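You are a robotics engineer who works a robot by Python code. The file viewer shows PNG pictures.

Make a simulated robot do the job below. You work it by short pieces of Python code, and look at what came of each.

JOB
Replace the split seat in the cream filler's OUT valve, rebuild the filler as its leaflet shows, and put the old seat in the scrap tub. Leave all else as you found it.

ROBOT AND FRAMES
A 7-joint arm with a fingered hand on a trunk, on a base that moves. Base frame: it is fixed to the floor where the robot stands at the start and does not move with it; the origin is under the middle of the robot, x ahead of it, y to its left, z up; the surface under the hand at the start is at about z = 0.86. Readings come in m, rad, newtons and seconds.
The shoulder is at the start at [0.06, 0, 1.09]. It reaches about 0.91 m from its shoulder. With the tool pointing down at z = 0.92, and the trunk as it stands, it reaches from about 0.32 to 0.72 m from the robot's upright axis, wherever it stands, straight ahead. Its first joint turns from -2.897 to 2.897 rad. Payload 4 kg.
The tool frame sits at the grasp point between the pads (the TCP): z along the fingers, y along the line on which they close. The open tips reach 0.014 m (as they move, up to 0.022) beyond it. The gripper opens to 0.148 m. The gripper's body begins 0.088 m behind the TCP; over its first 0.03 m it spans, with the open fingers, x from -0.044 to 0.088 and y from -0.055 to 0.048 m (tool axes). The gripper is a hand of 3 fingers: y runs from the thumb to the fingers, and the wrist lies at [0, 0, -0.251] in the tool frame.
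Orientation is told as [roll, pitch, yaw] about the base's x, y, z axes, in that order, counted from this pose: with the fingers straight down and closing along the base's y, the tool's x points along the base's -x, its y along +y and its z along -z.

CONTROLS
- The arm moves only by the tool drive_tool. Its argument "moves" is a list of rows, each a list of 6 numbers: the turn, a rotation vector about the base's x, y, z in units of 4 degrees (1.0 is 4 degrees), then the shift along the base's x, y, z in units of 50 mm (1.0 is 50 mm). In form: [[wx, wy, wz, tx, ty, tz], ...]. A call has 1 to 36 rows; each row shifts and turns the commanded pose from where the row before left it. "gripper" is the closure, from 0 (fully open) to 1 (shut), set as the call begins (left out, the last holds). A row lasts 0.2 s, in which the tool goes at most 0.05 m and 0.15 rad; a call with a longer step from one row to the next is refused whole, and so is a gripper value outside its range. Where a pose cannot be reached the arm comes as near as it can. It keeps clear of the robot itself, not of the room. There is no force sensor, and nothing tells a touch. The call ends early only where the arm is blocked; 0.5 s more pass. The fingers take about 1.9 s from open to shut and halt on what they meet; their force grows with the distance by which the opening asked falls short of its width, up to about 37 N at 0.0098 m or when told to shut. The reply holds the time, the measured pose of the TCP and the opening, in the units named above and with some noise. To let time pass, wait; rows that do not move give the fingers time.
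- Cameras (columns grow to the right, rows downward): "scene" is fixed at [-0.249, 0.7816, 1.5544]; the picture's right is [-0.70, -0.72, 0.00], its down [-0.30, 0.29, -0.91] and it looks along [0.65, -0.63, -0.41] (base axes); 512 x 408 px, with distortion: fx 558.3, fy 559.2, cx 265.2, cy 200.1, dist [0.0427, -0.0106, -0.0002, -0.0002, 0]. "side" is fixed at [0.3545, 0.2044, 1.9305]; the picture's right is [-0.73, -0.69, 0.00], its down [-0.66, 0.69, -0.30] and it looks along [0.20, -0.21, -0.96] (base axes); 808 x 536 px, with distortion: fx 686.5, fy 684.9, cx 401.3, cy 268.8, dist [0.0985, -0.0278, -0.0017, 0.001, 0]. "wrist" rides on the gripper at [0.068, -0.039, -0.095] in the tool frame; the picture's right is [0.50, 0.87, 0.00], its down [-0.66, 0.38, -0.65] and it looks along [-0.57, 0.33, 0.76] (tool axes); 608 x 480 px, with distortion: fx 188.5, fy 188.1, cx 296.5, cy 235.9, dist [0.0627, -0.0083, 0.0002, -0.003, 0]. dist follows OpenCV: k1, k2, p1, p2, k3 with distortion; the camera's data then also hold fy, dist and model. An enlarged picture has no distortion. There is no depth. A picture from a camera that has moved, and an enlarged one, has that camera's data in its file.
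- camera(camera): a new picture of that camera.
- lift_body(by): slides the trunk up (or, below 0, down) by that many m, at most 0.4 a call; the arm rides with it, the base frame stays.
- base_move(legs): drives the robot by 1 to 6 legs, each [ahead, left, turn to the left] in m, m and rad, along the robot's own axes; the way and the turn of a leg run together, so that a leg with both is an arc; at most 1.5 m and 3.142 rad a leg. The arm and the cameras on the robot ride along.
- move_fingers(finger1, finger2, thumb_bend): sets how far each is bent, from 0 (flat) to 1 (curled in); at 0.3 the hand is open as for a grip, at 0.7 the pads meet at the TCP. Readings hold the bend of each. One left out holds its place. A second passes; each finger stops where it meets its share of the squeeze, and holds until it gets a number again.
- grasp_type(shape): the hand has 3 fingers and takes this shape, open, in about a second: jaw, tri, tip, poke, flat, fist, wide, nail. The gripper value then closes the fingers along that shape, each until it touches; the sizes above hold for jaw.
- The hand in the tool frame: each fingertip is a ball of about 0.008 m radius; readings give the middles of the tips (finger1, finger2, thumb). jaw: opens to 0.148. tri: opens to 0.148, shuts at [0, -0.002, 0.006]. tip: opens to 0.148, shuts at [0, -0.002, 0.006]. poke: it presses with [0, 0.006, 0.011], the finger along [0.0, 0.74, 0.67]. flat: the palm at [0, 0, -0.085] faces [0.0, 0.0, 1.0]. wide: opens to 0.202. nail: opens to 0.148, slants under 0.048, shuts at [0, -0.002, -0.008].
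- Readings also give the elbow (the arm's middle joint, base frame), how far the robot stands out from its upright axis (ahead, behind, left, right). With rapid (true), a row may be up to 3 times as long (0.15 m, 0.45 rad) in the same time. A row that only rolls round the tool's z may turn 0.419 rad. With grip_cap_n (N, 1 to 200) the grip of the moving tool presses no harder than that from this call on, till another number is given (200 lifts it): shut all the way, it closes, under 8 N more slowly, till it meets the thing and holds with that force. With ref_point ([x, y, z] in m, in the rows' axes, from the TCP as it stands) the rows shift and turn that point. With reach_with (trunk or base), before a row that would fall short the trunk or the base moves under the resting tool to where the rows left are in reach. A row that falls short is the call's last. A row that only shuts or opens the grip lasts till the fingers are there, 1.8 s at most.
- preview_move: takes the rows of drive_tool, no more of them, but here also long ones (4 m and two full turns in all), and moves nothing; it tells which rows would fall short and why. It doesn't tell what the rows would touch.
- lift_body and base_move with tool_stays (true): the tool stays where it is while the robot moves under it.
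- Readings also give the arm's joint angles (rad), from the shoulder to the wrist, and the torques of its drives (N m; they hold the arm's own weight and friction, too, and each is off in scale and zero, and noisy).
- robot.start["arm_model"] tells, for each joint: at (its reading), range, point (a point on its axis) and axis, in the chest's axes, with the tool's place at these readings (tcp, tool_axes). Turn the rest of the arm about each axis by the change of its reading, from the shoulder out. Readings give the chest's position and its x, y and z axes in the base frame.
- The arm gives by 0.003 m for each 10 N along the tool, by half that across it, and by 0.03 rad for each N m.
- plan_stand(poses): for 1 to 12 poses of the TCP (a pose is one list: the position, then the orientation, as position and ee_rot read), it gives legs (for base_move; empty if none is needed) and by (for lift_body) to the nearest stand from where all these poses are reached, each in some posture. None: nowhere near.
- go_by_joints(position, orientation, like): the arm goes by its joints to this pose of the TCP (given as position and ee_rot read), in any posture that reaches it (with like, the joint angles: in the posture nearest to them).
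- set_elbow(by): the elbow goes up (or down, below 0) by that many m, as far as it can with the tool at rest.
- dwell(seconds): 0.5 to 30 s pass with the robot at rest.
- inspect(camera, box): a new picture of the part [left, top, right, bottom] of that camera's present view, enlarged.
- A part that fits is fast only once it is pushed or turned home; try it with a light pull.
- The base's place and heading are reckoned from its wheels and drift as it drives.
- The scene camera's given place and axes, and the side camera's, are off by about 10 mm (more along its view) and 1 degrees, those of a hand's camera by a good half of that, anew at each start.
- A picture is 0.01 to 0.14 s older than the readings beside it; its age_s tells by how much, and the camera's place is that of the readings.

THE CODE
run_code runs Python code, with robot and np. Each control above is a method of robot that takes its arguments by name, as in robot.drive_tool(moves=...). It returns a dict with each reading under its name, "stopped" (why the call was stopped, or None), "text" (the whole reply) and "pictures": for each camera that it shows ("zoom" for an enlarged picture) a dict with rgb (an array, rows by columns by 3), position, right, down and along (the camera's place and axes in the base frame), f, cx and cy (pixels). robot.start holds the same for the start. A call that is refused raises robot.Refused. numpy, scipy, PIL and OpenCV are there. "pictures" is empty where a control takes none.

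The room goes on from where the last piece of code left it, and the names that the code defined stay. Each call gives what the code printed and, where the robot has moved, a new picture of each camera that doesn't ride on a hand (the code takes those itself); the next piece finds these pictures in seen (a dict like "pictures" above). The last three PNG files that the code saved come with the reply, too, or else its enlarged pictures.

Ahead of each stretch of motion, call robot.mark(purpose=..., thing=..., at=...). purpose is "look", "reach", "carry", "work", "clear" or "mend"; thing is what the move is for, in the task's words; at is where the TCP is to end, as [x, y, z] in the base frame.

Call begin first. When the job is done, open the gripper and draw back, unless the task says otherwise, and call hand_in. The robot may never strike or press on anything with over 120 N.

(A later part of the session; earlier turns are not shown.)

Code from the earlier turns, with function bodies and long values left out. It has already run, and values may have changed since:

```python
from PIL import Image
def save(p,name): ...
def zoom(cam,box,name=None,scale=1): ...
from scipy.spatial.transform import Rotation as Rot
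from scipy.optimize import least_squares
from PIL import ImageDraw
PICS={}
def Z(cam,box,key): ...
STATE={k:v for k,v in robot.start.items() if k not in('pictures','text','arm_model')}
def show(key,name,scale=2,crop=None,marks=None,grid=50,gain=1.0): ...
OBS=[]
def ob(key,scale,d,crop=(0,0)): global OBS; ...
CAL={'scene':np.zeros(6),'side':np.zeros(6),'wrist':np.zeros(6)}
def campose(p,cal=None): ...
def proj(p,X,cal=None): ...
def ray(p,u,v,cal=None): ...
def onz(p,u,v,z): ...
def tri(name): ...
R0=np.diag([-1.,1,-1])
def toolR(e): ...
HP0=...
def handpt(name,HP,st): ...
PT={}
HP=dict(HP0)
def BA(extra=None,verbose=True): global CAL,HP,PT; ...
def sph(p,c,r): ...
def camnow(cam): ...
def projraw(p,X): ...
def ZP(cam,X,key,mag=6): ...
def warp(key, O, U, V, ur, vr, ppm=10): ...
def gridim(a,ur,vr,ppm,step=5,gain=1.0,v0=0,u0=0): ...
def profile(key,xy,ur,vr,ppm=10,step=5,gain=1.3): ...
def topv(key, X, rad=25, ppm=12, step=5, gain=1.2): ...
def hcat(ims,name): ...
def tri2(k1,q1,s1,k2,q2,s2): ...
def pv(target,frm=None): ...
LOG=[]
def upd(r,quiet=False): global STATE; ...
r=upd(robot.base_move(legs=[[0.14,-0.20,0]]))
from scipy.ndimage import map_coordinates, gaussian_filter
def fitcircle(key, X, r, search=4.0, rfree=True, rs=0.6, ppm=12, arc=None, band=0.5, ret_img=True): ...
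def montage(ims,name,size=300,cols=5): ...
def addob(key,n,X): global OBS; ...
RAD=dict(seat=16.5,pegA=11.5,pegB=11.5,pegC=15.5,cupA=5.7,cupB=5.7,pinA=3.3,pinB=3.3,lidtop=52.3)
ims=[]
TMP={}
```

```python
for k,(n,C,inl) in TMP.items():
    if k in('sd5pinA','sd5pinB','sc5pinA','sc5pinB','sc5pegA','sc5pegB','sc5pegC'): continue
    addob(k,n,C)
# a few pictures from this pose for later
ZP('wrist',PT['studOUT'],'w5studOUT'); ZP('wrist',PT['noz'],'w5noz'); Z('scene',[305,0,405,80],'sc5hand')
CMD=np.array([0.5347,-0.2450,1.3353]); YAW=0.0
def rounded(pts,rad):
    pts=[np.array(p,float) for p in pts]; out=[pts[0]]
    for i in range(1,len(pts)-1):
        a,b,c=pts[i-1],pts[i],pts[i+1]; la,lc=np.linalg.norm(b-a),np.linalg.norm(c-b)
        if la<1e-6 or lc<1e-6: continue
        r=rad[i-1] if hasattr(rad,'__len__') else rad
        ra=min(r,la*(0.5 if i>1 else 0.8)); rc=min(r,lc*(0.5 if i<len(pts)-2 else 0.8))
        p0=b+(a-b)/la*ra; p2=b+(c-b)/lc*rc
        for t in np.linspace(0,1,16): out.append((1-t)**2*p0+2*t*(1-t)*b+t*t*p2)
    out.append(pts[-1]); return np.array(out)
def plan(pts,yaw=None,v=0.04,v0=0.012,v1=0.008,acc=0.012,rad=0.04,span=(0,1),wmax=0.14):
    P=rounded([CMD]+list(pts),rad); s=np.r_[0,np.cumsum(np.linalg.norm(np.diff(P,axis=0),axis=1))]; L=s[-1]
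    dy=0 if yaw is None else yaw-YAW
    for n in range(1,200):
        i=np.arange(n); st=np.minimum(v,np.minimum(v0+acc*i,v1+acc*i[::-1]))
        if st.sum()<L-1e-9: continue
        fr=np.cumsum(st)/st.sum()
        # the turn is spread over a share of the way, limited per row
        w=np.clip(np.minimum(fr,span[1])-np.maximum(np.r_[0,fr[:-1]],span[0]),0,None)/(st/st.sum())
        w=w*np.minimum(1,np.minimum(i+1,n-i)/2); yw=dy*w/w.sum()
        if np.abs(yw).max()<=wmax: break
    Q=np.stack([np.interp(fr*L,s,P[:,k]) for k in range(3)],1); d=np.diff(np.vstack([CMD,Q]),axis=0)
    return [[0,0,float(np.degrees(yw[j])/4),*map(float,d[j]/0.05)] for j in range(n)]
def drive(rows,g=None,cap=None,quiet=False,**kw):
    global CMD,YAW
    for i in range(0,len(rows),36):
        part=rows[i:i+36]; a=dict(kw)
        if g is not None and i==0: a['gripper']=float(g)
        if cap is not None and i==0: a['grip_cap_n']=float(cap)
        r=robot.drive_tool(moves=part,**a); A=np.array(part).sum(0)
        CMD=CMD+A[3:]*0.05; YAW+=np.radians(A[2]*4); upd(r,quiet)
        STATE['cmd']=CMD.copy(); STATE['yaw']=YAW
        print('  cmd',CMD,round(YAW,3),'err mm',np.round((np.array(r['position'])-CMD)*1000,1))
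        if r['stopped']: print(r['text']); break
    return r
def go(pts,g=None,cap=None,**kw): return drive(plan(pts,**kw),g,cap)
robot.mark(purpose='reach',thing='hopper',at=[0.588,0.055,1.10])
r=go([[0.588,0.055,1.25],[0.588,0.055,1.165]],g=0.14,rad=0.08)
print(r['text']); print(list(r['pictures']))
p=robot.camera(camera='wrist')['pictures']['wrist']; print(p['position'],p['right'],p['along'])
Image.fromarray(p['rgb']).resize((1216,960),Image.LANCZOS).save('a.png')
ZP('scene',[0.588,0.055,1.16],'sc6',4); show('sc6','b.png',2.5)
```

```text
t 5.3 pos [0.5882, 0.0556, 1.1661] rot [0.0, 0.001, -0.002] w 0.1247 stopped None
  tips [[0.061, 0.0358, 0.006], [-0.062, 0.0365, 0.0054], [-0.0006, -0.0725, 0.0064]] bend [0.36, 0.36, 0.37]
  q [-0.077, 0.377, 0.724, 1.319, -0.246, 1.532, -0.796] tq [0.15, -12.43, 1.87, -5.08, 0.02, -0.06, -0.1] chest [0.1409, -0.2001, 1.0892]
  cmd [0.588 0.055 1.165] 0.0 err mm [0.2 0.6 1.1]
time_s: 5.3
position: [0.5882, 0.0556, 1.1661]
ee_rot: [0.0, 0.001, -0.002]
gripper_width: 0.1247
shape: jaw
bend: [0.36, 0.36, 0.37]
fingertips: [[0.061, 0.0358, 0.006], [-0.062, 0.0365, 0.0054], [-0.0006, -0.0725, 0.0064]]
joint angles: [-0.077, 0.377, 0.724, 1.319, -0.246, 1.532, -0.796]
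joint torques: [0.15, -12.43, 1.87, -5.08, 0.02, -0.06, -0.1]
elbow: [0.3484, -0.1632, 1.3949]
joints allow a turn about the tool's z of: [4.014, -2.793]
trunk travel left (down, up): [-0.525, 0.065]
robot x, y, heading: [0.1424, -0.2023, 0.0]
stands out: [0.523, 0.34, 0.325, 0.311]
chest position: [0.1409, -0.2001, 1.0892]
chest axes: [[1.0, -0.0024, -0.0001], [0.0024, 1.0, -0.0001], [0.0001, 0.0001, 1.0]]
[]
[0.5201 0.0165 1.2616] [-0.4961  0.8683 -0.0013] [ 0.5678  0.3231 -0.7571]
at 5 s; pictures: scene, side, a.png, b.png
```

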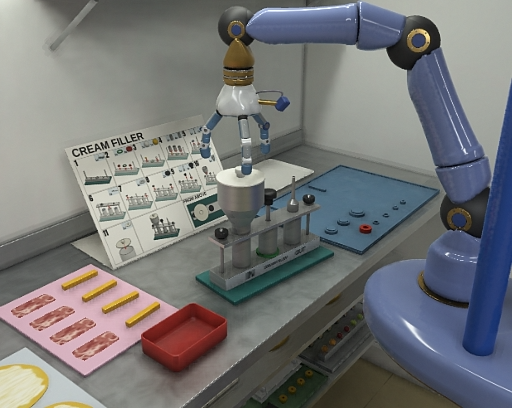

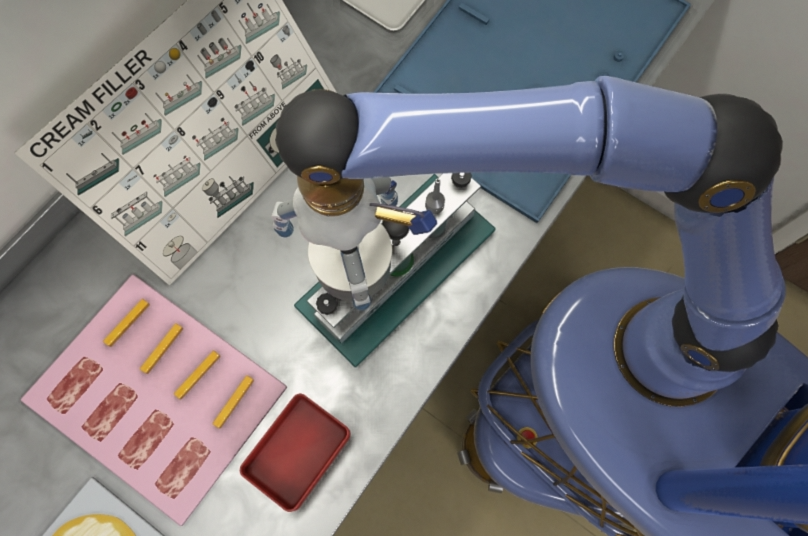

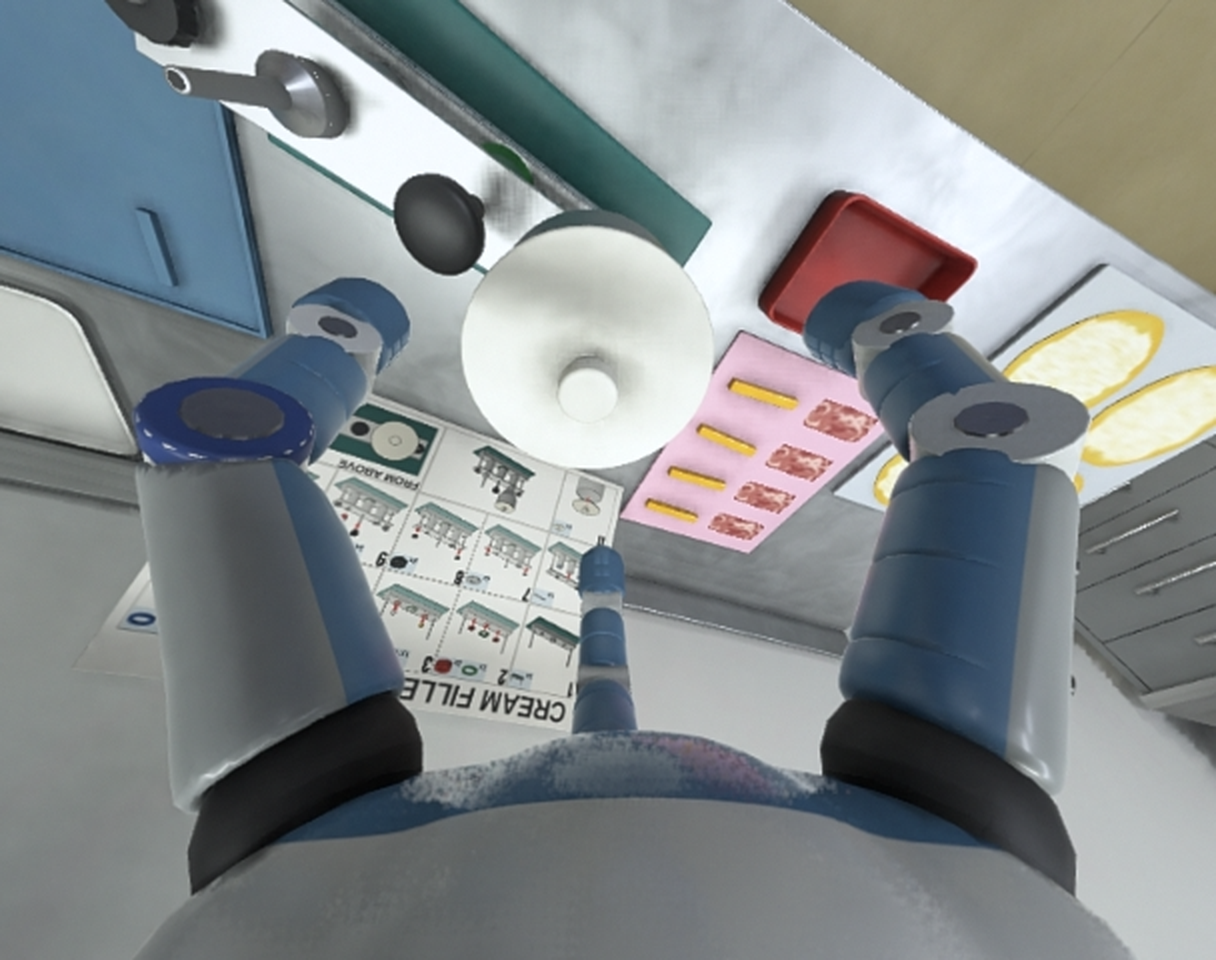

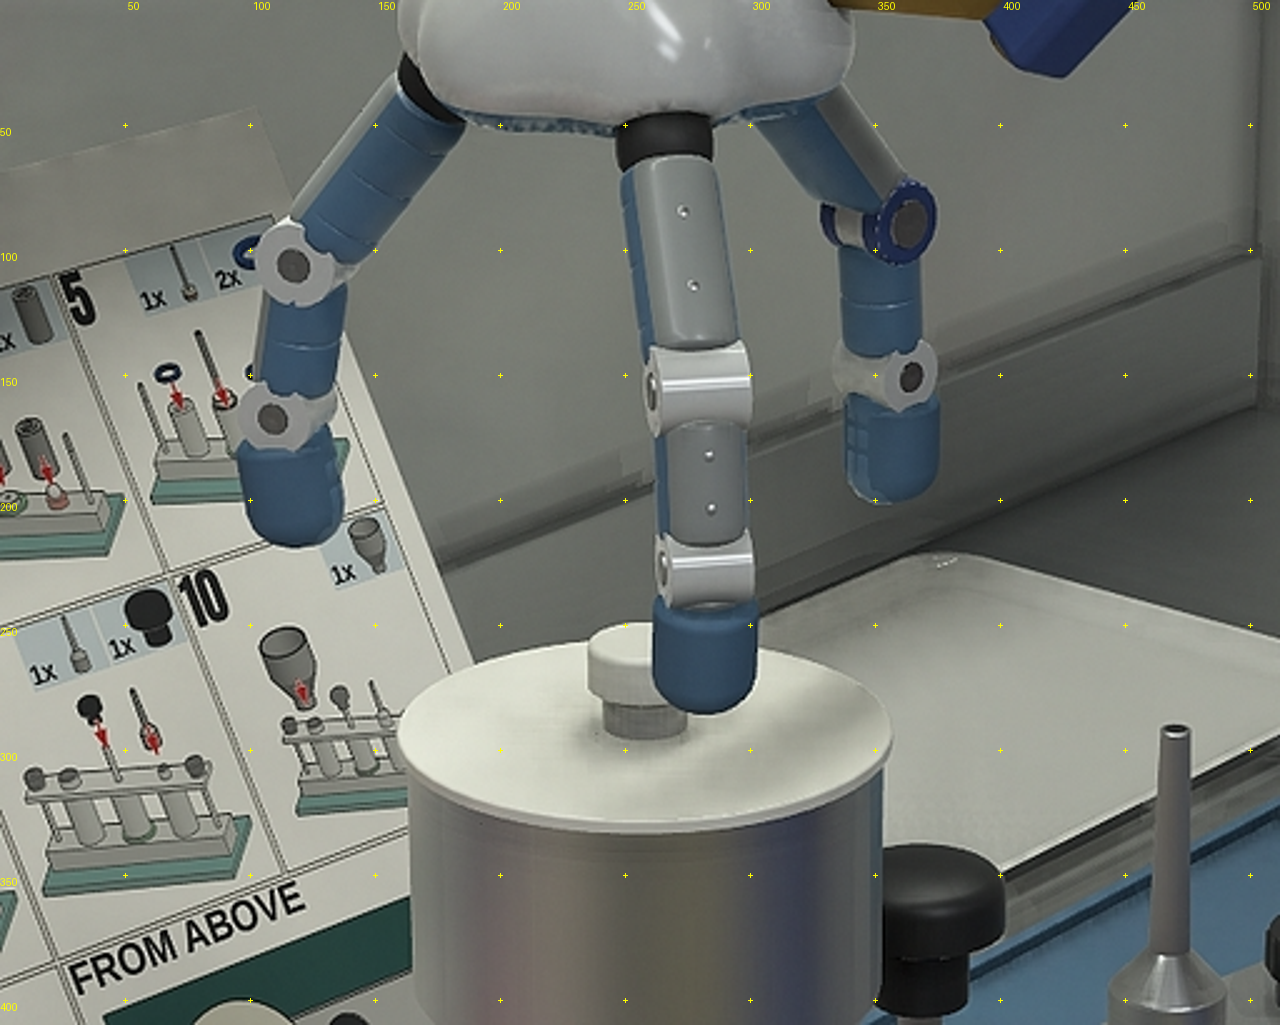

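```python
def look(names,tag,cam='wrist',rad=12,mag=6,name='a.png',cols=5,size=300):
    ims=[]
    for n in names:
        k=tag+n; ZP(cam,PT[n],k,mag); ims.append((k,topv(k,PT[n],rad,size/(2*rad),2 if rad<9 else 4)))
    montage(ims,name,size,cols)
def obmm(tag,d):
    # offsets as read in the top views: (right, up) in mm
    for n,(u,v) in d.items(): addob(tag+n,n,PT[n]+np.array([v,-u,0])/1000)
ZP('wrist',PT['lidtop'],'w6lidtop',3)
C,R,inl,im=fitcircle('w6lidtop',PT['lidtop'],52.6,search=4,ppm=8); print(C,R,inl); addob('w6lidtop','lidtop',C)
look(['noz','lidk','pl_fO','pk_fR','pk_nR','pk_fL','mat_fI','gy'],'w6',cols=4,size=360)
montage([(k,topv('w5'+k,PT[k],12,15,4)) for k in('studOUT','noz')],'b.png',360)
```

```text
[0.5884 0.0504 1.111 ] 53.48998172512852 0.7333333333333333
at 5 s; pictures: a.png, b.png
```

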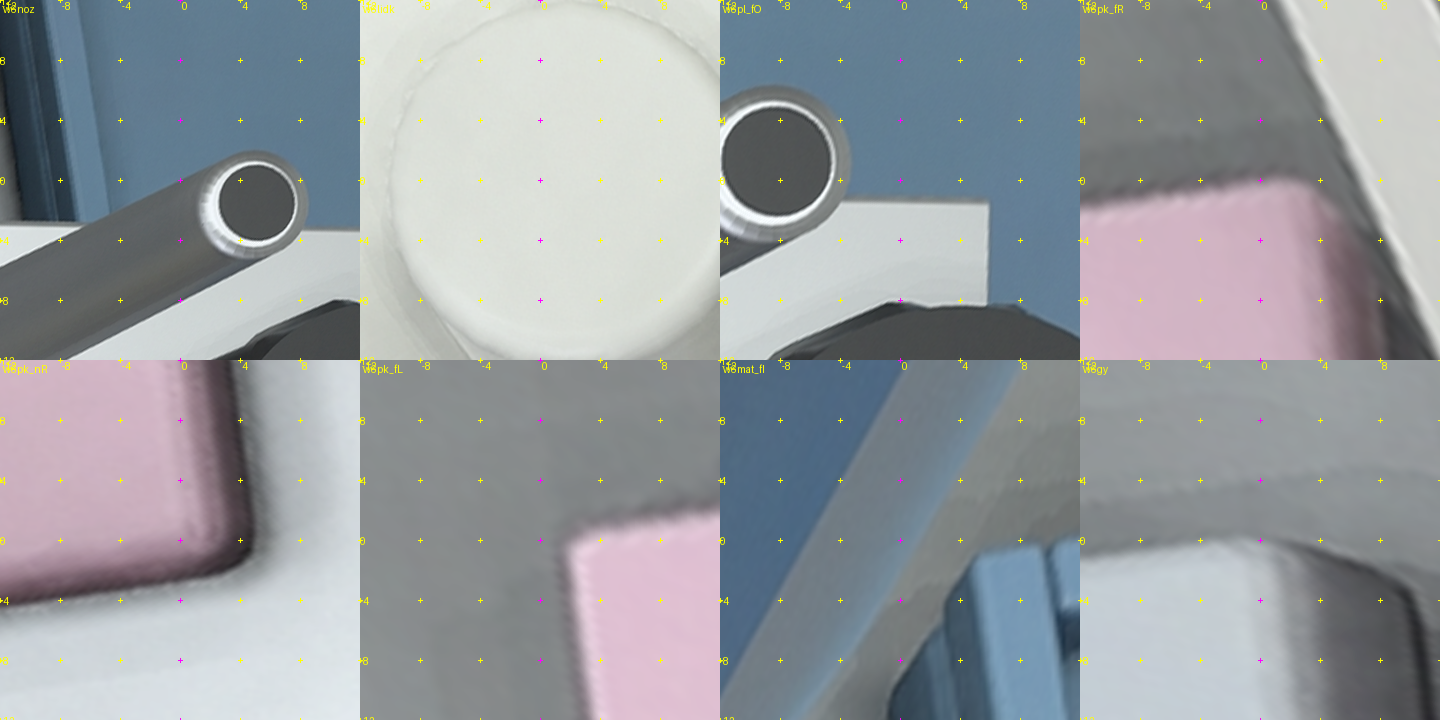

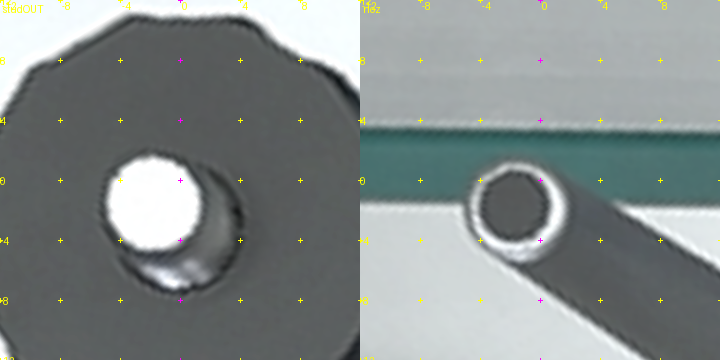

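```python
obmm('w6',dict(noz=(5.1,-1.4),lidk=(2.5,-0.3),pl_fO=(5.9,-1.4),pk_fR=(3.0,0.3),pk_nR=(2.5,-1.3),pk_fL=(1.6,0.4),mat_fI=(4.6,-0.6),gy=(1.8,0.2)))
obmm('w5',dict(studOUT=(-1.8,-1.5),noz=(-1.7,-1.7)))
WP={}
for k,p in PICS.items():
    if p['cam']=='wrist': WP[p['state']['time_s']]=p
def Rc(p):
    R=np.array([p['right'],p['down'],p['along']]).T; U,_,Vt=np.linalg.svd(R); return U@Vt
for t,p in WP.items():
    st=p['state']; Rt=toolR(st['ee_rot']); print(t,Rt.T@(p['position']-np.array(st['position'])),(Rt.T@Rc(p)).T.ravel())
MR=Rot.from_matrix([toolR(p['state']['ee_rot']).T@Rc(p) for p in WP.values()]).mean().as_matrix(); MT=np.array([0.068,-0.039,-0.095])
NU={}   # per pose: turn and shift of the hand about the TCP
def toolpose(t,nu=None):
    nu=NU if nu is None else nu
    p=WP[t]; R=Rc(p)@MR.T; x=p['position']-R@MT; n=nu.get(t,np.zeros(6))
    return Rot.from_rotvec(n[:3]).as_matrix()@R,x+n[3:]
def campose(p,cal=None,nu=None):
    cal=CAL if cal is None else cal; nu=NU if nu is None else nu
    R=Rc(p); t=np.array(p['position'])
    if p['cam']=='wrist' and 'state' in p and p['state']['time_s'] in nu:
        n=nu[p['state']['time_s']]; x=t-R@MR.T@MT; Q=Rot.from_rotvec(n[:3]).as_matrix(); R=Q@R; t=x+n[3:]+Q@(t-x)
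    c=cal[p['cam']]
    return R@Rot.from_rotvec(c[:3]).as_matrix(), t+R@c[3:]
def handloc(name,HP):
    _,f,ft,s=name.split(':'); a=np.radians({'1':30,'2':150,'3':270}[f]); s=int(s)
    if ft=='JT': r,z=HP['J2'][:2]; w=HP['JT'][0]
    else: r,z=HP[ft][:2]; w=HP[ft][2] if s else 0
    return np.array([r*np.cos(a)-s*w*np.sin(a),r*np.sin(a)+s*w*np.cos(a),z])
LEVEL=[('studIN','studOUT'),('pl_nI','pl_nO'),('pl_fI','pl_fO'),('pl_nI','pl_fI'),('bl_nI','bl_nO'),('pegA','pegB'),('cupA','cupB'),('pinA','pinB'),('pk_fR','pk_nL'),('pk_nR','pk_fL'),('mat_nI','mat_fI')]
SIGNU=(0.0005,0.0003)
def BA(extra=None,verbose=True,shown=None):
    global CAL,PT,HP,NU
    for k,p in PICS.items():
        if p['cam']=='wrist': WP[p['state']['time_s']]=p
    cnt={}
    for o in OBS: cnt.setdefault(o[1],set()).add((PICS[o[0]]['cam'],PICS[o[0]]['state']['time_s'] if PICS[o[0]]['cam']=='wrist' else 0))
    names=[n for n in sorted(cnt) if not n.startswith('H:') and len(cnt[n])>1]
    X0=np.array([PT[n] if n in PT else tri(n)[0] for n in names])
    use=[o for o in OBS if o[1] in names or o[1].startswith('H:')]
    ts=sorted({PICS[o[0]]['state']['time_s'] for o in use if PICS[o[0]]['cam']=='wrist' or o[1].startswith('H:')})
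    hk=list(HP0); hl=np.cumsum([0]+[len(HP0[k]) for k in hk]); i0=18+hl[-1]; i1=i0+6*len(ts)
    x0=np.concatenate([CAL['scene'],CAL['side'],CAL['wrist'],np.concatenate([HP.get(k,HP0[k]) for k in hk]),np.concatenate([NU.get(t,np.zeros(6)) for t in ts]),X0.ravel()])
    def unpack(x):
        cal={'scene':x[:6],'side':x[6:12],'wrist':x[12:18]}
        hp={k:x[18+hl[i]:18+hl[i+1]] for i,k in enumerate(hk)}
        return cal,hp,dict(zip(ts,x[i0:i1].reshape(-1,6))),dict(zip(names,x[i1:].reshape(-1,3)))
    def res(x):
        cal,hp,nu,P=unpack(x); out=[]; cp={}; tp={}
        for k,n,u,v in use:
            p=PICS[k]; T=p['state']['time_s']; ck=(p['cam'],T if p['cam']=='wrist' else 0)
            if ck not in cp: cp[ck]=campose(p,cal,nu)
            R,t=cp[ck]
            if n.startswith('H:'):
                if T not in tp: tp[T]=toolpose(T,nu)
                X=tp[T][0]@handloc(n,hp)+tp[T][1]
            else: X=P[n]
            q=(X-t)@R
            sg=np.hypot(0.7,(0.0002 if n.startswith('H:') else (0.0006 if n[:2] in('pk','gy','ma') else 0.00015))*p['f']/q[2])
            out+=[(p['f']*q[0]/q[2]+p['cx']-u)/sg,(p['f']*q[1]/q[2]+p['cy']-v)/sg]
        out+=list(cal['scene']/np.array([.012]*3+[.007,.007,.015]))+list(cal['side']/np.array([.012]*3+[.007,.007,.015]))+list(cal['wrist']/np.array([.007]*3+[.004,.004,.008]))
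        for t in ts: out+=list(nu[t]/(np.array([SIGNU[0]]*3+[SIGNU[1]]*3) if t>0 else np.array([.001,.001,.004,.003,.003,.0005])))
        for a,b in LEVEL:
            if a in P and b in P: out.append((P[a][2]-P[b][2])/0.0003)
        if extra: out+=list(extra(cal,hp,P))
        return np.array(out)
    s=least_squares(res,x0,x_scale=0.001,loss='soft_l1',f_scale=2,max_nfev=30)
    CAL,HP,NU,P=unpack(s.x); PT.update(P)
    r=res(s.x); sd=np.sqrt(np.diag(np.linalg.inv(s.jac.T@s.jac)))
    if verbose:
        for i,c in enumerate(['scene','side','wrist']): print(c,CAL[c],sd[6*i:6*i+6])
        print({k:HP[k] for k in('J2','J3')})
        for t in ts: print('nu',t,np.round(NU[t]*1000,2),'tool',toolpose(t)[1],'read',WP[t]['state']['position'],'cmd',WP[t]['state'].get('cmd'))
        for i,n in enumerate(names):
            if shown is None or n in shown: print(n,PT[n],sd[i1+3*i:i1+3+3*i])
        print('rms',np.sqrt(np.mean(r**2)))
        for i,o in enumerate(use):
            if np.hypot(*r[2*i:2*i+2])>2.5: print('  big',o[:2],r[2*i:2*i+2])
BA(shown=['lidtop','lidk','noz','studIN','studOUT','seat','cupA','pegA','pl_nI','pl_nO','pl_fI','pl_fO','bl_nI'])
```

```text
0.0 [ 0.0649 -0.0394 -0.0957] [ 0.498   0.8672 -0.0001 -0.6543  0.3758 -0.6563 -0.5691  0.3269  0.7545]
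2.2 [ 0.0658 -0.0387 -0.0958] [ 0.5003  0.8658  0.0004 -0.6538  0.3781 -0.6554 -0.5676  0.3276  0.7553]
5.3 [ 0.0681 -0.0392 -0.0954] [ 0.4978  0.8673  0.0019 -0.6555  0.3776 -0.654  -0.5679  0.3243  0.7565]
scene [ 0.0075 -0.0039 -0.0122 -0.0032 -0.0023  0.0281] [0.0015 0.0014 0.0012 0.0016 0.0042 0.003 ]
side [ 0.0038  0.0014 -0.0054 -0.0021  0.0052  0.0142] [0.0014 0.0014 0.0011 0.0011 0.0017 0.0046]
wrist [ 0.0019  0.0018 -0.0063 -0.0039  0.0032  0.0036] [0.0013 0.0011 0.0014 0.0002 0.0029 0.0034]
{'J2': array([ 0.0663, -0.0434,  0.0089]), 'J3': array([ 0.078 , -0.0116,  0.0083])}
nu 0.0 [-0.59  0.34 -1.37  0.96 -1.17 -0.03] tool [ 0.3964 -0.0453  1.3362] read [0.3923, -0.0438, 1.3354] cmd None
nu 2.2 [-0.06  0.06 -0.21 -0.05 -0.06 -0.04] tool [ 0.5368 -0.2454  1.3365] read [0.5347, -0.2458, 1.3357] cmd None
nu 5.3 [ 0.17 -0.12  0.26  0.04  0.07  0.05] tool [0.5881 0.0552 1.1665] read [0.5882, 0.0556, 1.1661] cmd [0.588 0.055 1.165]
bl_nI [0.5631 0.118  0.9035] [0.0007 0.0007 0.0046]
cupA [ 0.5511 -0.4055  0.871 ] [0.0009 0.0008 0.0046]
lidk [0.5907 0.0493 1.1317] [0.0004 0.0004 0.0045]
lidtop [0.5903 0.0497 1.1139] [0.0004 0.0004 0.0045]
noz [ 0.588  -0.1099  1.0715] [0.0004 0.0004 0.0045]
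pegA [ 0.6021 -0.2767  0.8763] [0.0008 0.0007 0.0046]
pl_fI [0.6182 0.1185 0.9856] [0.0006 0.0006 0.0045]
pl_fO [ 0.6131 -0.1803  0.9857] [0.0006 0.0006 0.0045]
pl_nI [0.5653 0.1191 0.9856] [0.0006 0.0006 0.0045]
pl_nO [ 0.5603 -0.1792  0.9855] [0.0006 0.0006 0.0045]
seat [ 0.5422 -0.3465  0.8778] [0.0008 0.0007 0.0046]
studIN [0.5915 0.1044 1.0107] [0.0006 0.0006 0.0045]
studOUT [ 0.5871 -0.1649  1.0106] [0.0006 0.0005 0.0045]
rms 0.5032543293882095
  big ('sd1', 'seat') [ 3.0232 -0.0269]
at 5 s; pictures: none, as the robot has not moved
```

```python
Wc=np.array([0.5881,0.0552,1.1665+0.2507])
ZP('scene',Wc,'sc6w'); ZP('side',Wc+[-0.02,0.03,0],'sd6w')
show('sc6w','a.png',2); show('sd6w','b.png',1.5)
```

```text
at 5 s; pictures: a.png, b.png
```

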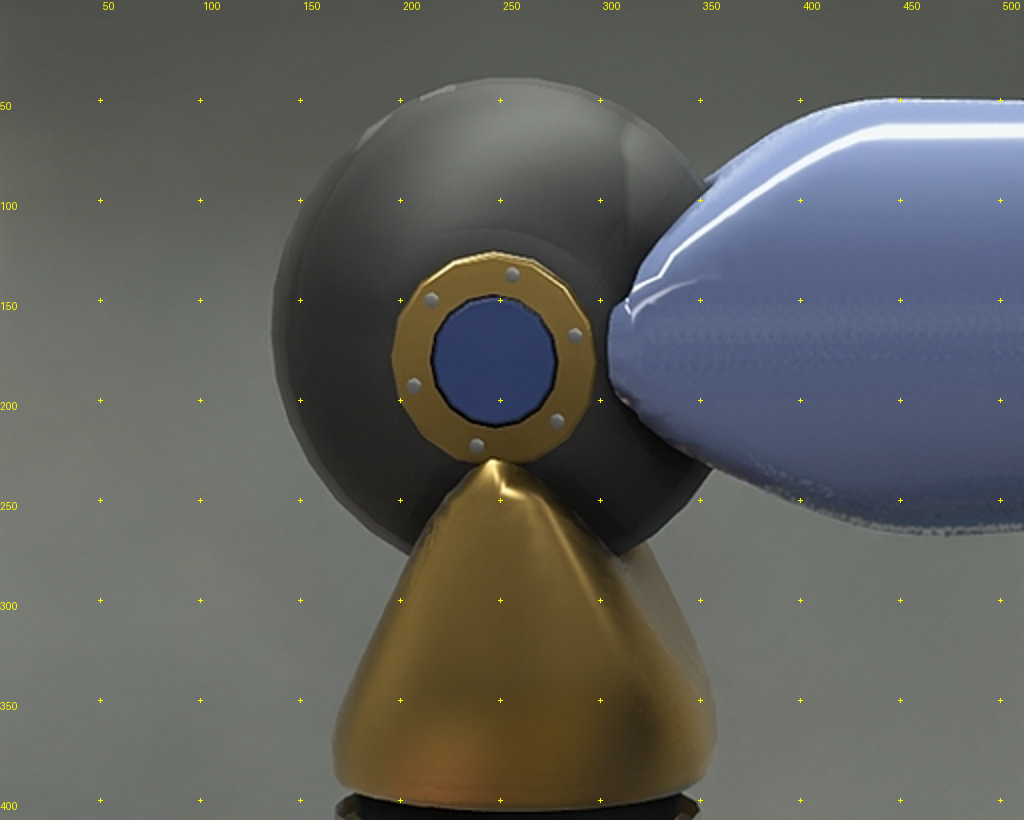

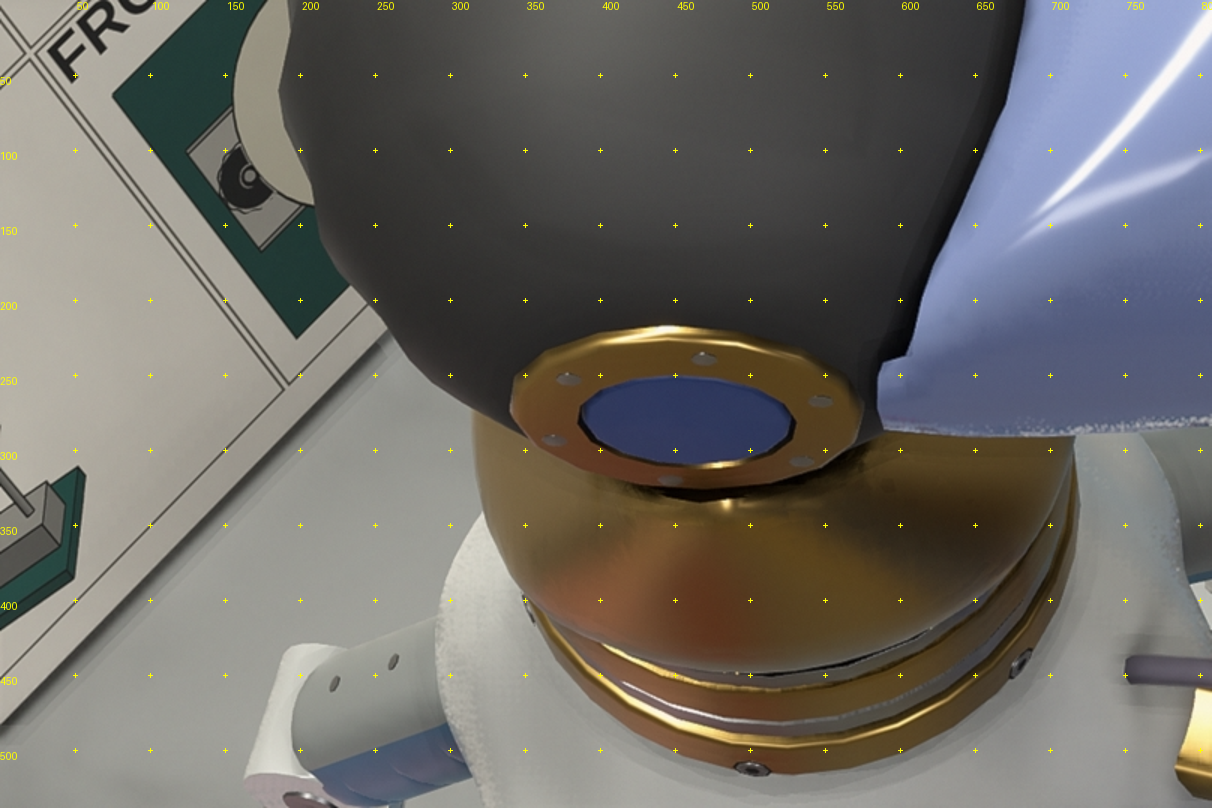

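```python
A=np.array([(513,274),(575,336),(557,421),(477,446),(414,385),(431,300)]); B=np.array([(704,358),(820,401),(802,461),(671,481),(554,440),(568,379)])
P6=np.array([tri2('sc6w',a,2,'sd6w',b,1.5)[0] for a,b in zip(A,B)]); print(P6, P6.mean(0), P6.mean(0)-Wc,[tri2('sc6w',a,2,'sd6w',b,1.5)[1] for a,b in zip(A,B)])
AM=robot.start['arm_model']
def fk(st):
    q=np.array(st['joint angles'])-np.array(AM['at']); R=np.eye(3); t=np.zeros(3); ax=[];pt=[]
    for j in range(7):
        a=np.array(AM['axis'][j]); a/=np.linalg.norm(a); p=np.array(AM['point'][j]); ax.append(R@a); pt.append(R@p+t)
        Q=Rot.from_rotvec(a*q[j]).as_matrix(); t=t+R@(p-Q@p); R=R@Q
    C=np.array(st['chest axes']).T; c=np.array(st['chest position'])
    return C@(R@np.array(AM['tcp'])+t)+c, C@R@np.array(AM['tool_axes']).T,[C@a for a in ax],[C@p+c for p in pt]
x,R,ax,pt=fk(STATE); print(x,ax[5],pt[5])
for st in LOG: print(fk(st)[0],st['position'])
ob('sc6w',2,{'wcap':A.mean(0)}); ob('sd6w',1.5,{'wcap':B.mean(0)+[0,0.7]})
AX6=ax[5]
def ex1(cal,hp,P):
    R,x=toolpose(5.3); d=P['wcap']-(x+R@np.array([0,0,-0.2507])); d=d-AX6*(d@AX6); return d/0.0005
BA(ex1,shown=['lidtop','lidk','noz','studIN','studOUT','seat','cupA','pegA','pl_nI','pl_nO','pl_fI','pl_fO','bl_nI'])
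R,x=toolpose(5.3); tips=[x+R@np.array(t) for t in STATE['fingertips']]
show('sc6','a.png',2.5,marks=[sph('sc6',t,0.008) for t in tips])
```

```text
[[0.5616 0.0781 1.4249]
 [0.555  0.0716 1.4161]
 [0.5569 0.0736 1.4037]
 [0.5655 0.0822 1.3999]
 [0.5723 0.0887 1.4087]
 [0.5704 0.0867 1.421 ]] [0.5636 0.0802 1.4124] [-0.0245  0.025  -0.0048] [np.float64(8.65094297175714e-05), np.float64(6.068623978988617e-05), np.float64(1.7626683485164536e-05), np.float64(5.6129480802609224e-05), np.float64(8.563474509846783e-05), np.float64(5.4907706654731375e-05)]
[0.5873 0.0553 1.1655] [-0.6972  0.7169  0.0006] [0.5868 0.0547 1.4162]
[ 0.5342 -0.2451  1.3346] [0.5347, -0.2458, 1.3357]
[0.5873 0.0553 1.1655] [0.5882, 0.0556, 1.1661]
scene [ 0.0075 -0.0037 -0.0125 -0.0036 -0.0064  0.0256] [0.0015 0.0013 0.0011 0.0015 0.002  0.0021]
side [ 0.0037  0.0018 -0.0052 -0.0026  0.0038  0.0094] [0.0014 0.0012 0.0011 0.001  0.0011 0.0013]
wrist [ 0.0021  0.0018 -0.0061 -0.0039  0.0063  0.0001] [0.0013 0.0011 0.0013 0.0002 0.0005 0.0005]
{'J2': array([ 0.0664, -0.048 ,  0.0089]), 'J3': array([ 0.078 , -0.0163,  0.0083])}
nu 0.0 [-0.71  0.45 -1.43  1.04 -1.01  0.02] tool [ 0.3965 -0.0452  1.3362] read [0.3923, -0.0438, 1.3354] cmd None
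nu 2.2 [-0.06  0.05 -0.25 -0.03 -0.06 -0.02] tool [ 0.5368 -0.2454  1.3365] read [0.5347, -0.2458, 1.3357] cmd None
nu 5.3 [ 0.18 -0.12  0.27  0.1   0.15  0.03] tool [0.5881 0.0553 1.1664] read [0.5882, 0.0556, 1.1661] cmd [0.588 0.055 1.165]
bl_nI [0.5631 0.1181 0.908 ] [0.0007 0.0007 0.0012]
cupA [ 0.551  -0.4055  0.8756] [0.0009 0.0008 0.0013]
lidk [0.5908 0.0495 1.1362] [0.0004 0.0004 0.0009]
lidtop [0.5904 0.0498 1.1184] [0.0004 0.0004 0.0009]
noz [ 0.588  -0.1099  1.076 ] [0.0004 0.0004 0.0009]
pegA [ 0.6021 -0.2767  0.8808] [0.0008 0.0007 0.0012]
pl_fI [0.6183 0.1186 0.9901] [0.0006 0.0006 0.001 ]
pl_fO [ 0.6131 -0.1803  0.9902] [0.0006 0.0006 0.001 ]
pl_nI [0.5654 0.1192 0.99  ] [0.0005 0.0006 0.001 ]
pl_nO [ 0.5604 -0.1792  0.99  ] [0.0006 0.0006 0.001 ]
seat [ 0.5421 -0.3465  0.8823] [0.0008 0.0007 0.0012]
studIN [0.5916 0.1045 1.0152] [0.0006 0.0006 0.001 ]
studOUT [ 0.5871 -0.1648  1.0151] [0.0006 0.0005 0.001 ]
rms 0.5049121116666737
  big ('sd1', 'seat') [ 3.0174 -0.0297]
at 5 s; pictures: a.png
```

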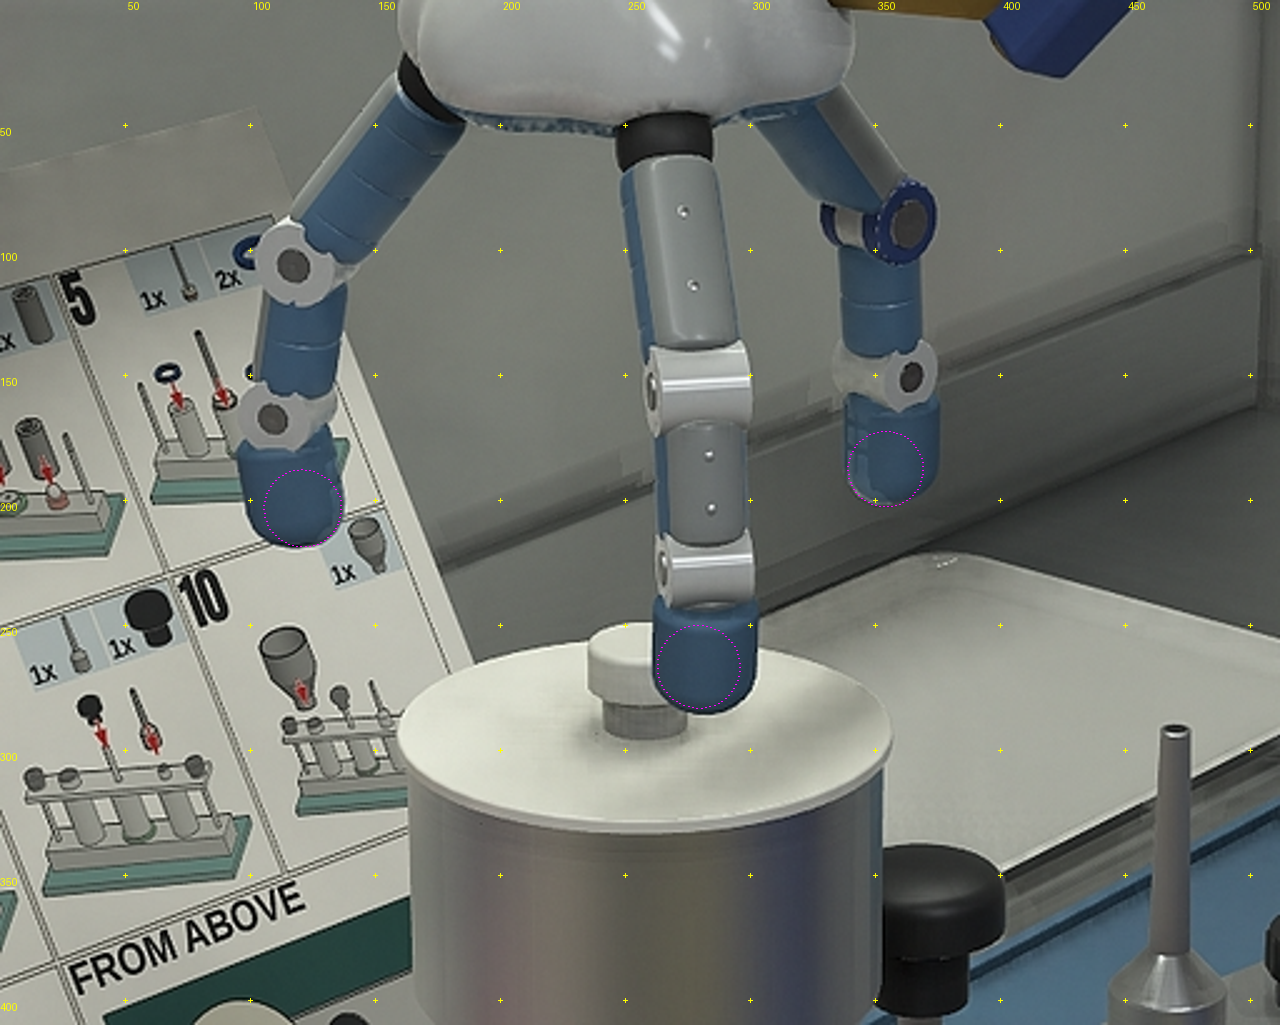

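```python
p=Z('wrist',[205,245,306,325],'wl1'); Image.fromarray(p['rgb'][::-1,::-1]).resize((1400,1105),Image.LANCZOS).save('a.png')
p=Z('wrist',[155,215,256,295],'wl2'); Image.fromarray(p['rgb'][::-1,::-1]).resize((1400,1105),Image.LANCZOS).save('b.png')
```

```text
at 5 s; pictures: a.png, b.png
```

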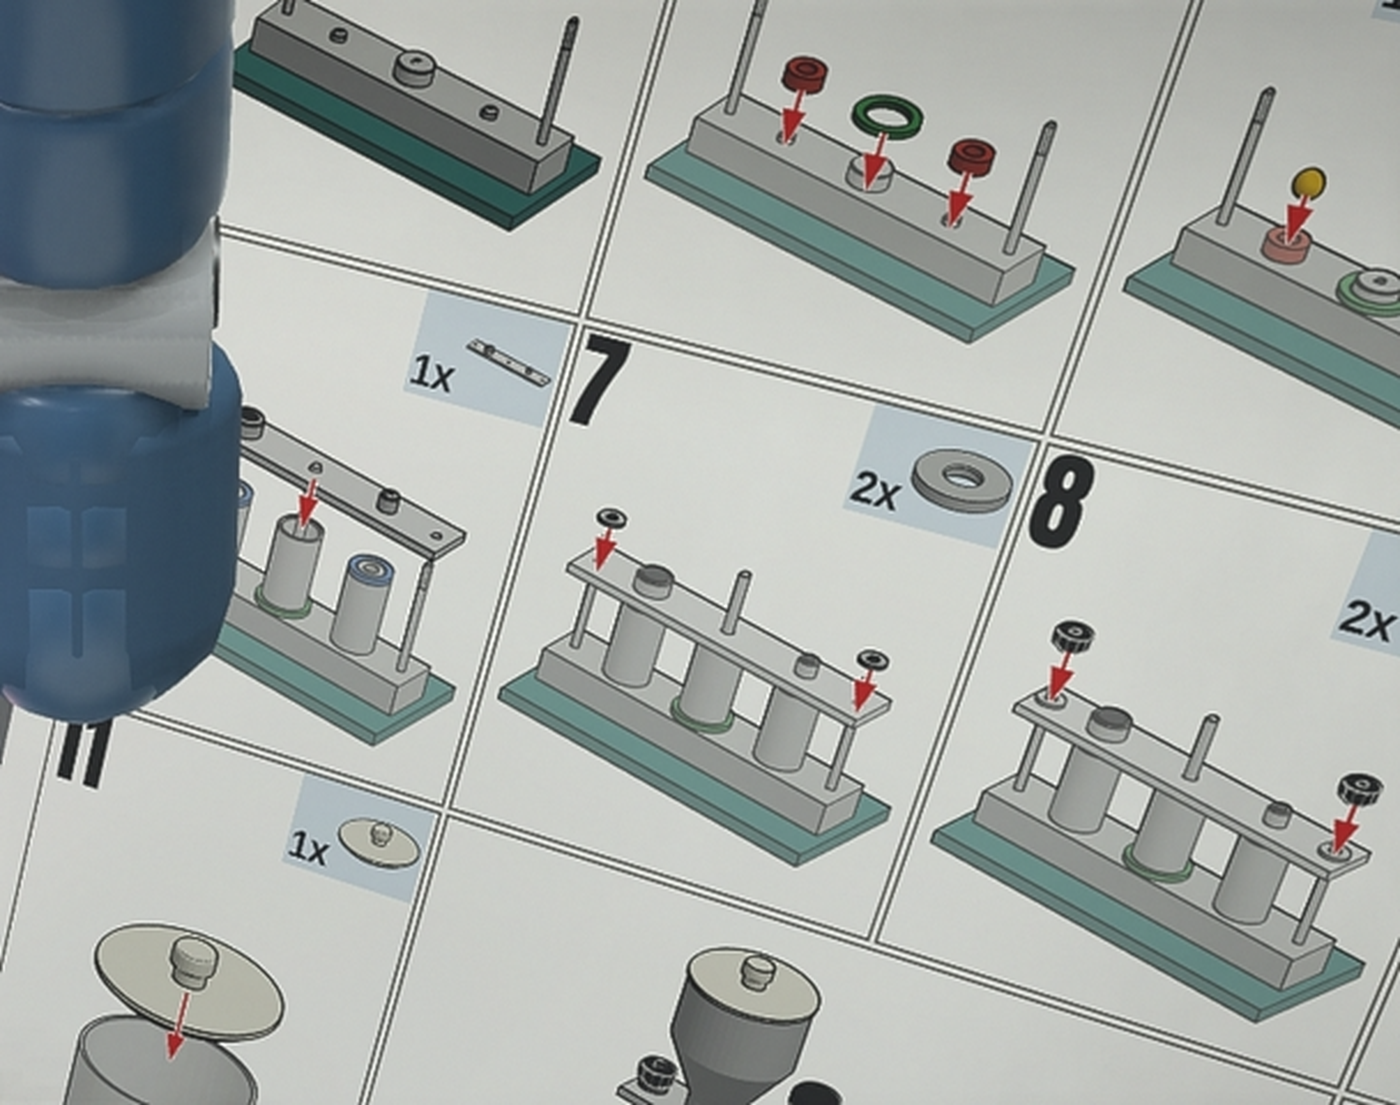

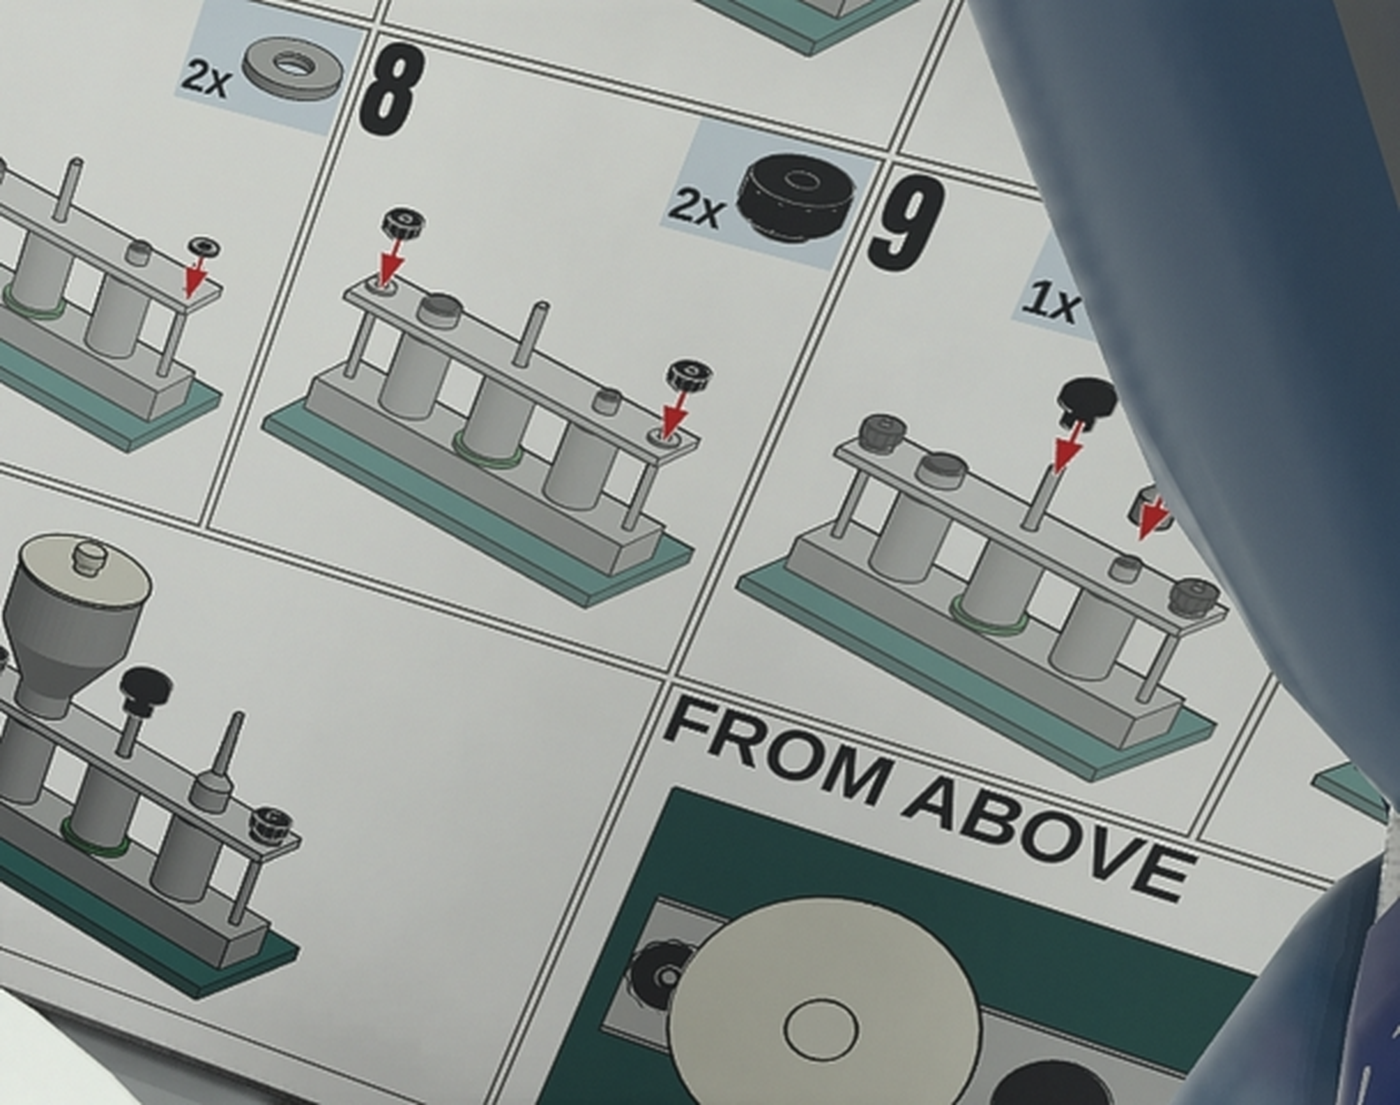

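```python
def tool(tag=None):
    p=camnow('wrist'); p['state']=dict(STATE); WP[STATE['time_s']]=p
    R,x=toolpose(STATE['time_s']); rv=Rot.from_matrix(R@R0.T).as_euler('xyz')
    T=np.array(STATE['fingertips']); c=T.mean(0)
    print('  tool(cam)',x,'rpy',rv,'-cmd mm',np.round((x-CMD)*1000,1),'tips mid',np.round(c*1000,1),'radii',np.round(np.hypot(T[:,0],T[:,1])*1000,1))
    return R,x
def grip(g=1.0,cap=None,n=1): return drive([[0]*6]*n,g,cap)
HOP=np.array([0.5903,0.0495])
robot.mark(purpose='reach',thing='hopper',at=[*HOP,1.092])
go([[*HOP,1.14],[*HOP,1.092]],v=0.025); tool()
grip(1.0,25); tool()
ZP('scene',[*HOP,1.08],'t1',3.2); show('t1','a.png',2)
```

```text
t 6.6 pos [0.5882, 0.0497, 1.0921] rot [0.0, 0.001, -0.002] w 0.1247 stopped None
  tips [[0.061, 0.0358, 0.006], [-0.062, 0.0365, 0.0054], [-0.0006, -0.0725, 0.0064]] bend [0.36, 0.36, 0.37]
  q [-0.019, 0.401, 0.747, 1.532, -0.278, 1.316, -0.773] tq [0.36, -12.36, 2.22, -5.0, 0.0, -0.06, -0.09] chest [0.1409, -0.2001, 1.0897]
  cmd [0.5903 0.0495 1.092 ] 0.0 err mm [-2.1  0.2  0.1]
  tool(cam) [0.5906 0.0498 1.0923] rpy [-0.0004  0.0024 -0.0007] -cmd mm [0.3 0.3 0.3] tips mid [-0.5 -0.1  5.9] radii [70.7 71.9 72.5]
t 8.9 pos [0.5878, 0.0497, 1.0919] rot [0.002, -0.001, 0.0] w 0.0919 stopped None
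  tips [[0.0472, 0.0256, 0.0055], [-0.047, 0.0279, 0.0055], [0.0005, -0.0562, 0.0064]] bend [0.45, 0.45, 0.45]
  q [-0.017, 0.398, 0.747, 1.536, -0.276, 1.314, -0.777] tq [0.82, -12.63, 2.01, -4.95, -0.07, 0.01, 0.01] chest [0.1409, -0.2, 1.0897]
  cmd [0.5903 0.0495 1.092 ] 0.0 err mm [-2.5  0.2 -0.1]
  tool(cam) [0.5899 0.0494 1.0914] rpy [ 0.002   0.0014 -0.0005] -cmd mm [-0.4 -0.1 -0.6] tips mid [ 0.2 -0.9  5.8] radii [53.7 54.7 56.2]
at 9 s; pictures: scene, side, a.png
```

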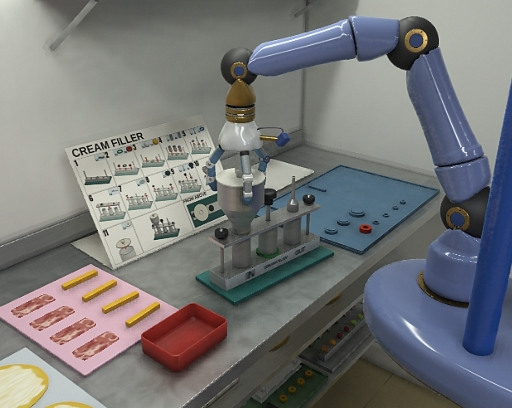

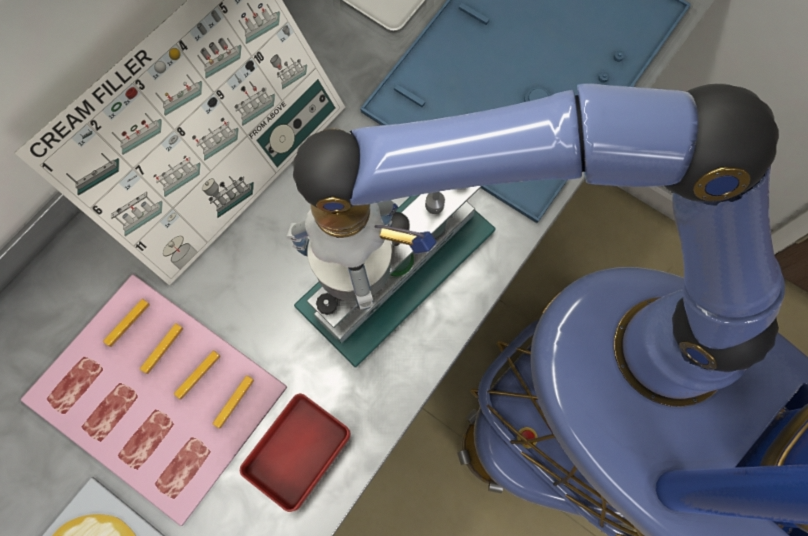

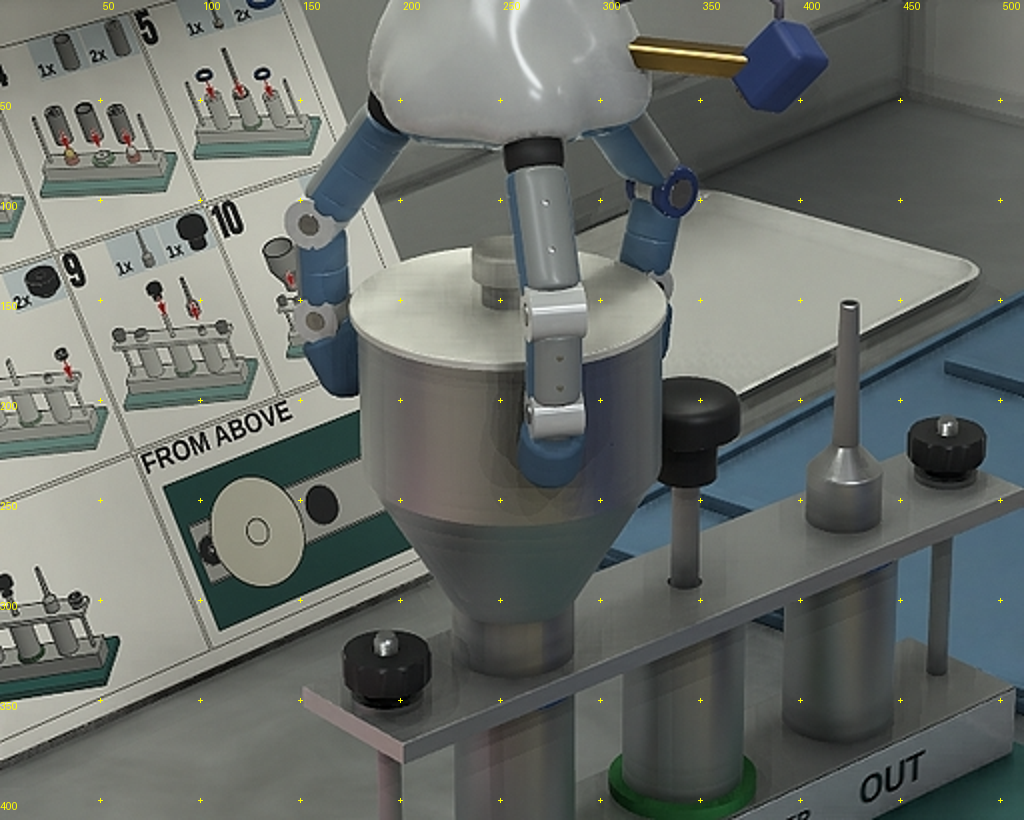

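```python
robot.mark(purpose='work',thing='hopper (pull off its collar)',at=[*HOP,1.12])
go([[*HOP,1.12]],v=0.008,v0=0.004,v1=0.008,acc=0.002); tool()
ZP('scene',[*HOP,1.06],'t1',3.2); show('t1','a.png',2)
```

```text
t 10.4 pos [0.5905, 0.0489, 1.121] rot [0.0, -0.001, -0.003] w 0.0878 stopped None
  tips [[0.0435, 0.0266, 0.0053], [-0.046, 0.0256, 0.0058], [0.0005, -0.0522, 0.0061]] bend [0.47, 0.46, 0.46]
  q [-0.023, 0.384, 0.75, 1.464, -0.264, 1.396, -0.787] tq [-0.37, -12.82, 2.26, -6.52, -0.12, 0.07, 0.0] chest [0.1411, -0.2, 1.0897]
  cmd [0.5903 0.0495 1.12  ] 0.0 err mm [ 0.2 -0.6  1. ]
  tool(cam) [0.5905 0.0494 1.1217] rpy [ 0.0004  0.0013 -0.0015] -cmd mm [ 0.2 -0.1  1.7] tips mid [-0.7 -0.   5.7] radii [51.  52.6 52.2]
at 10 s; pictures: scene, side, a.png
```

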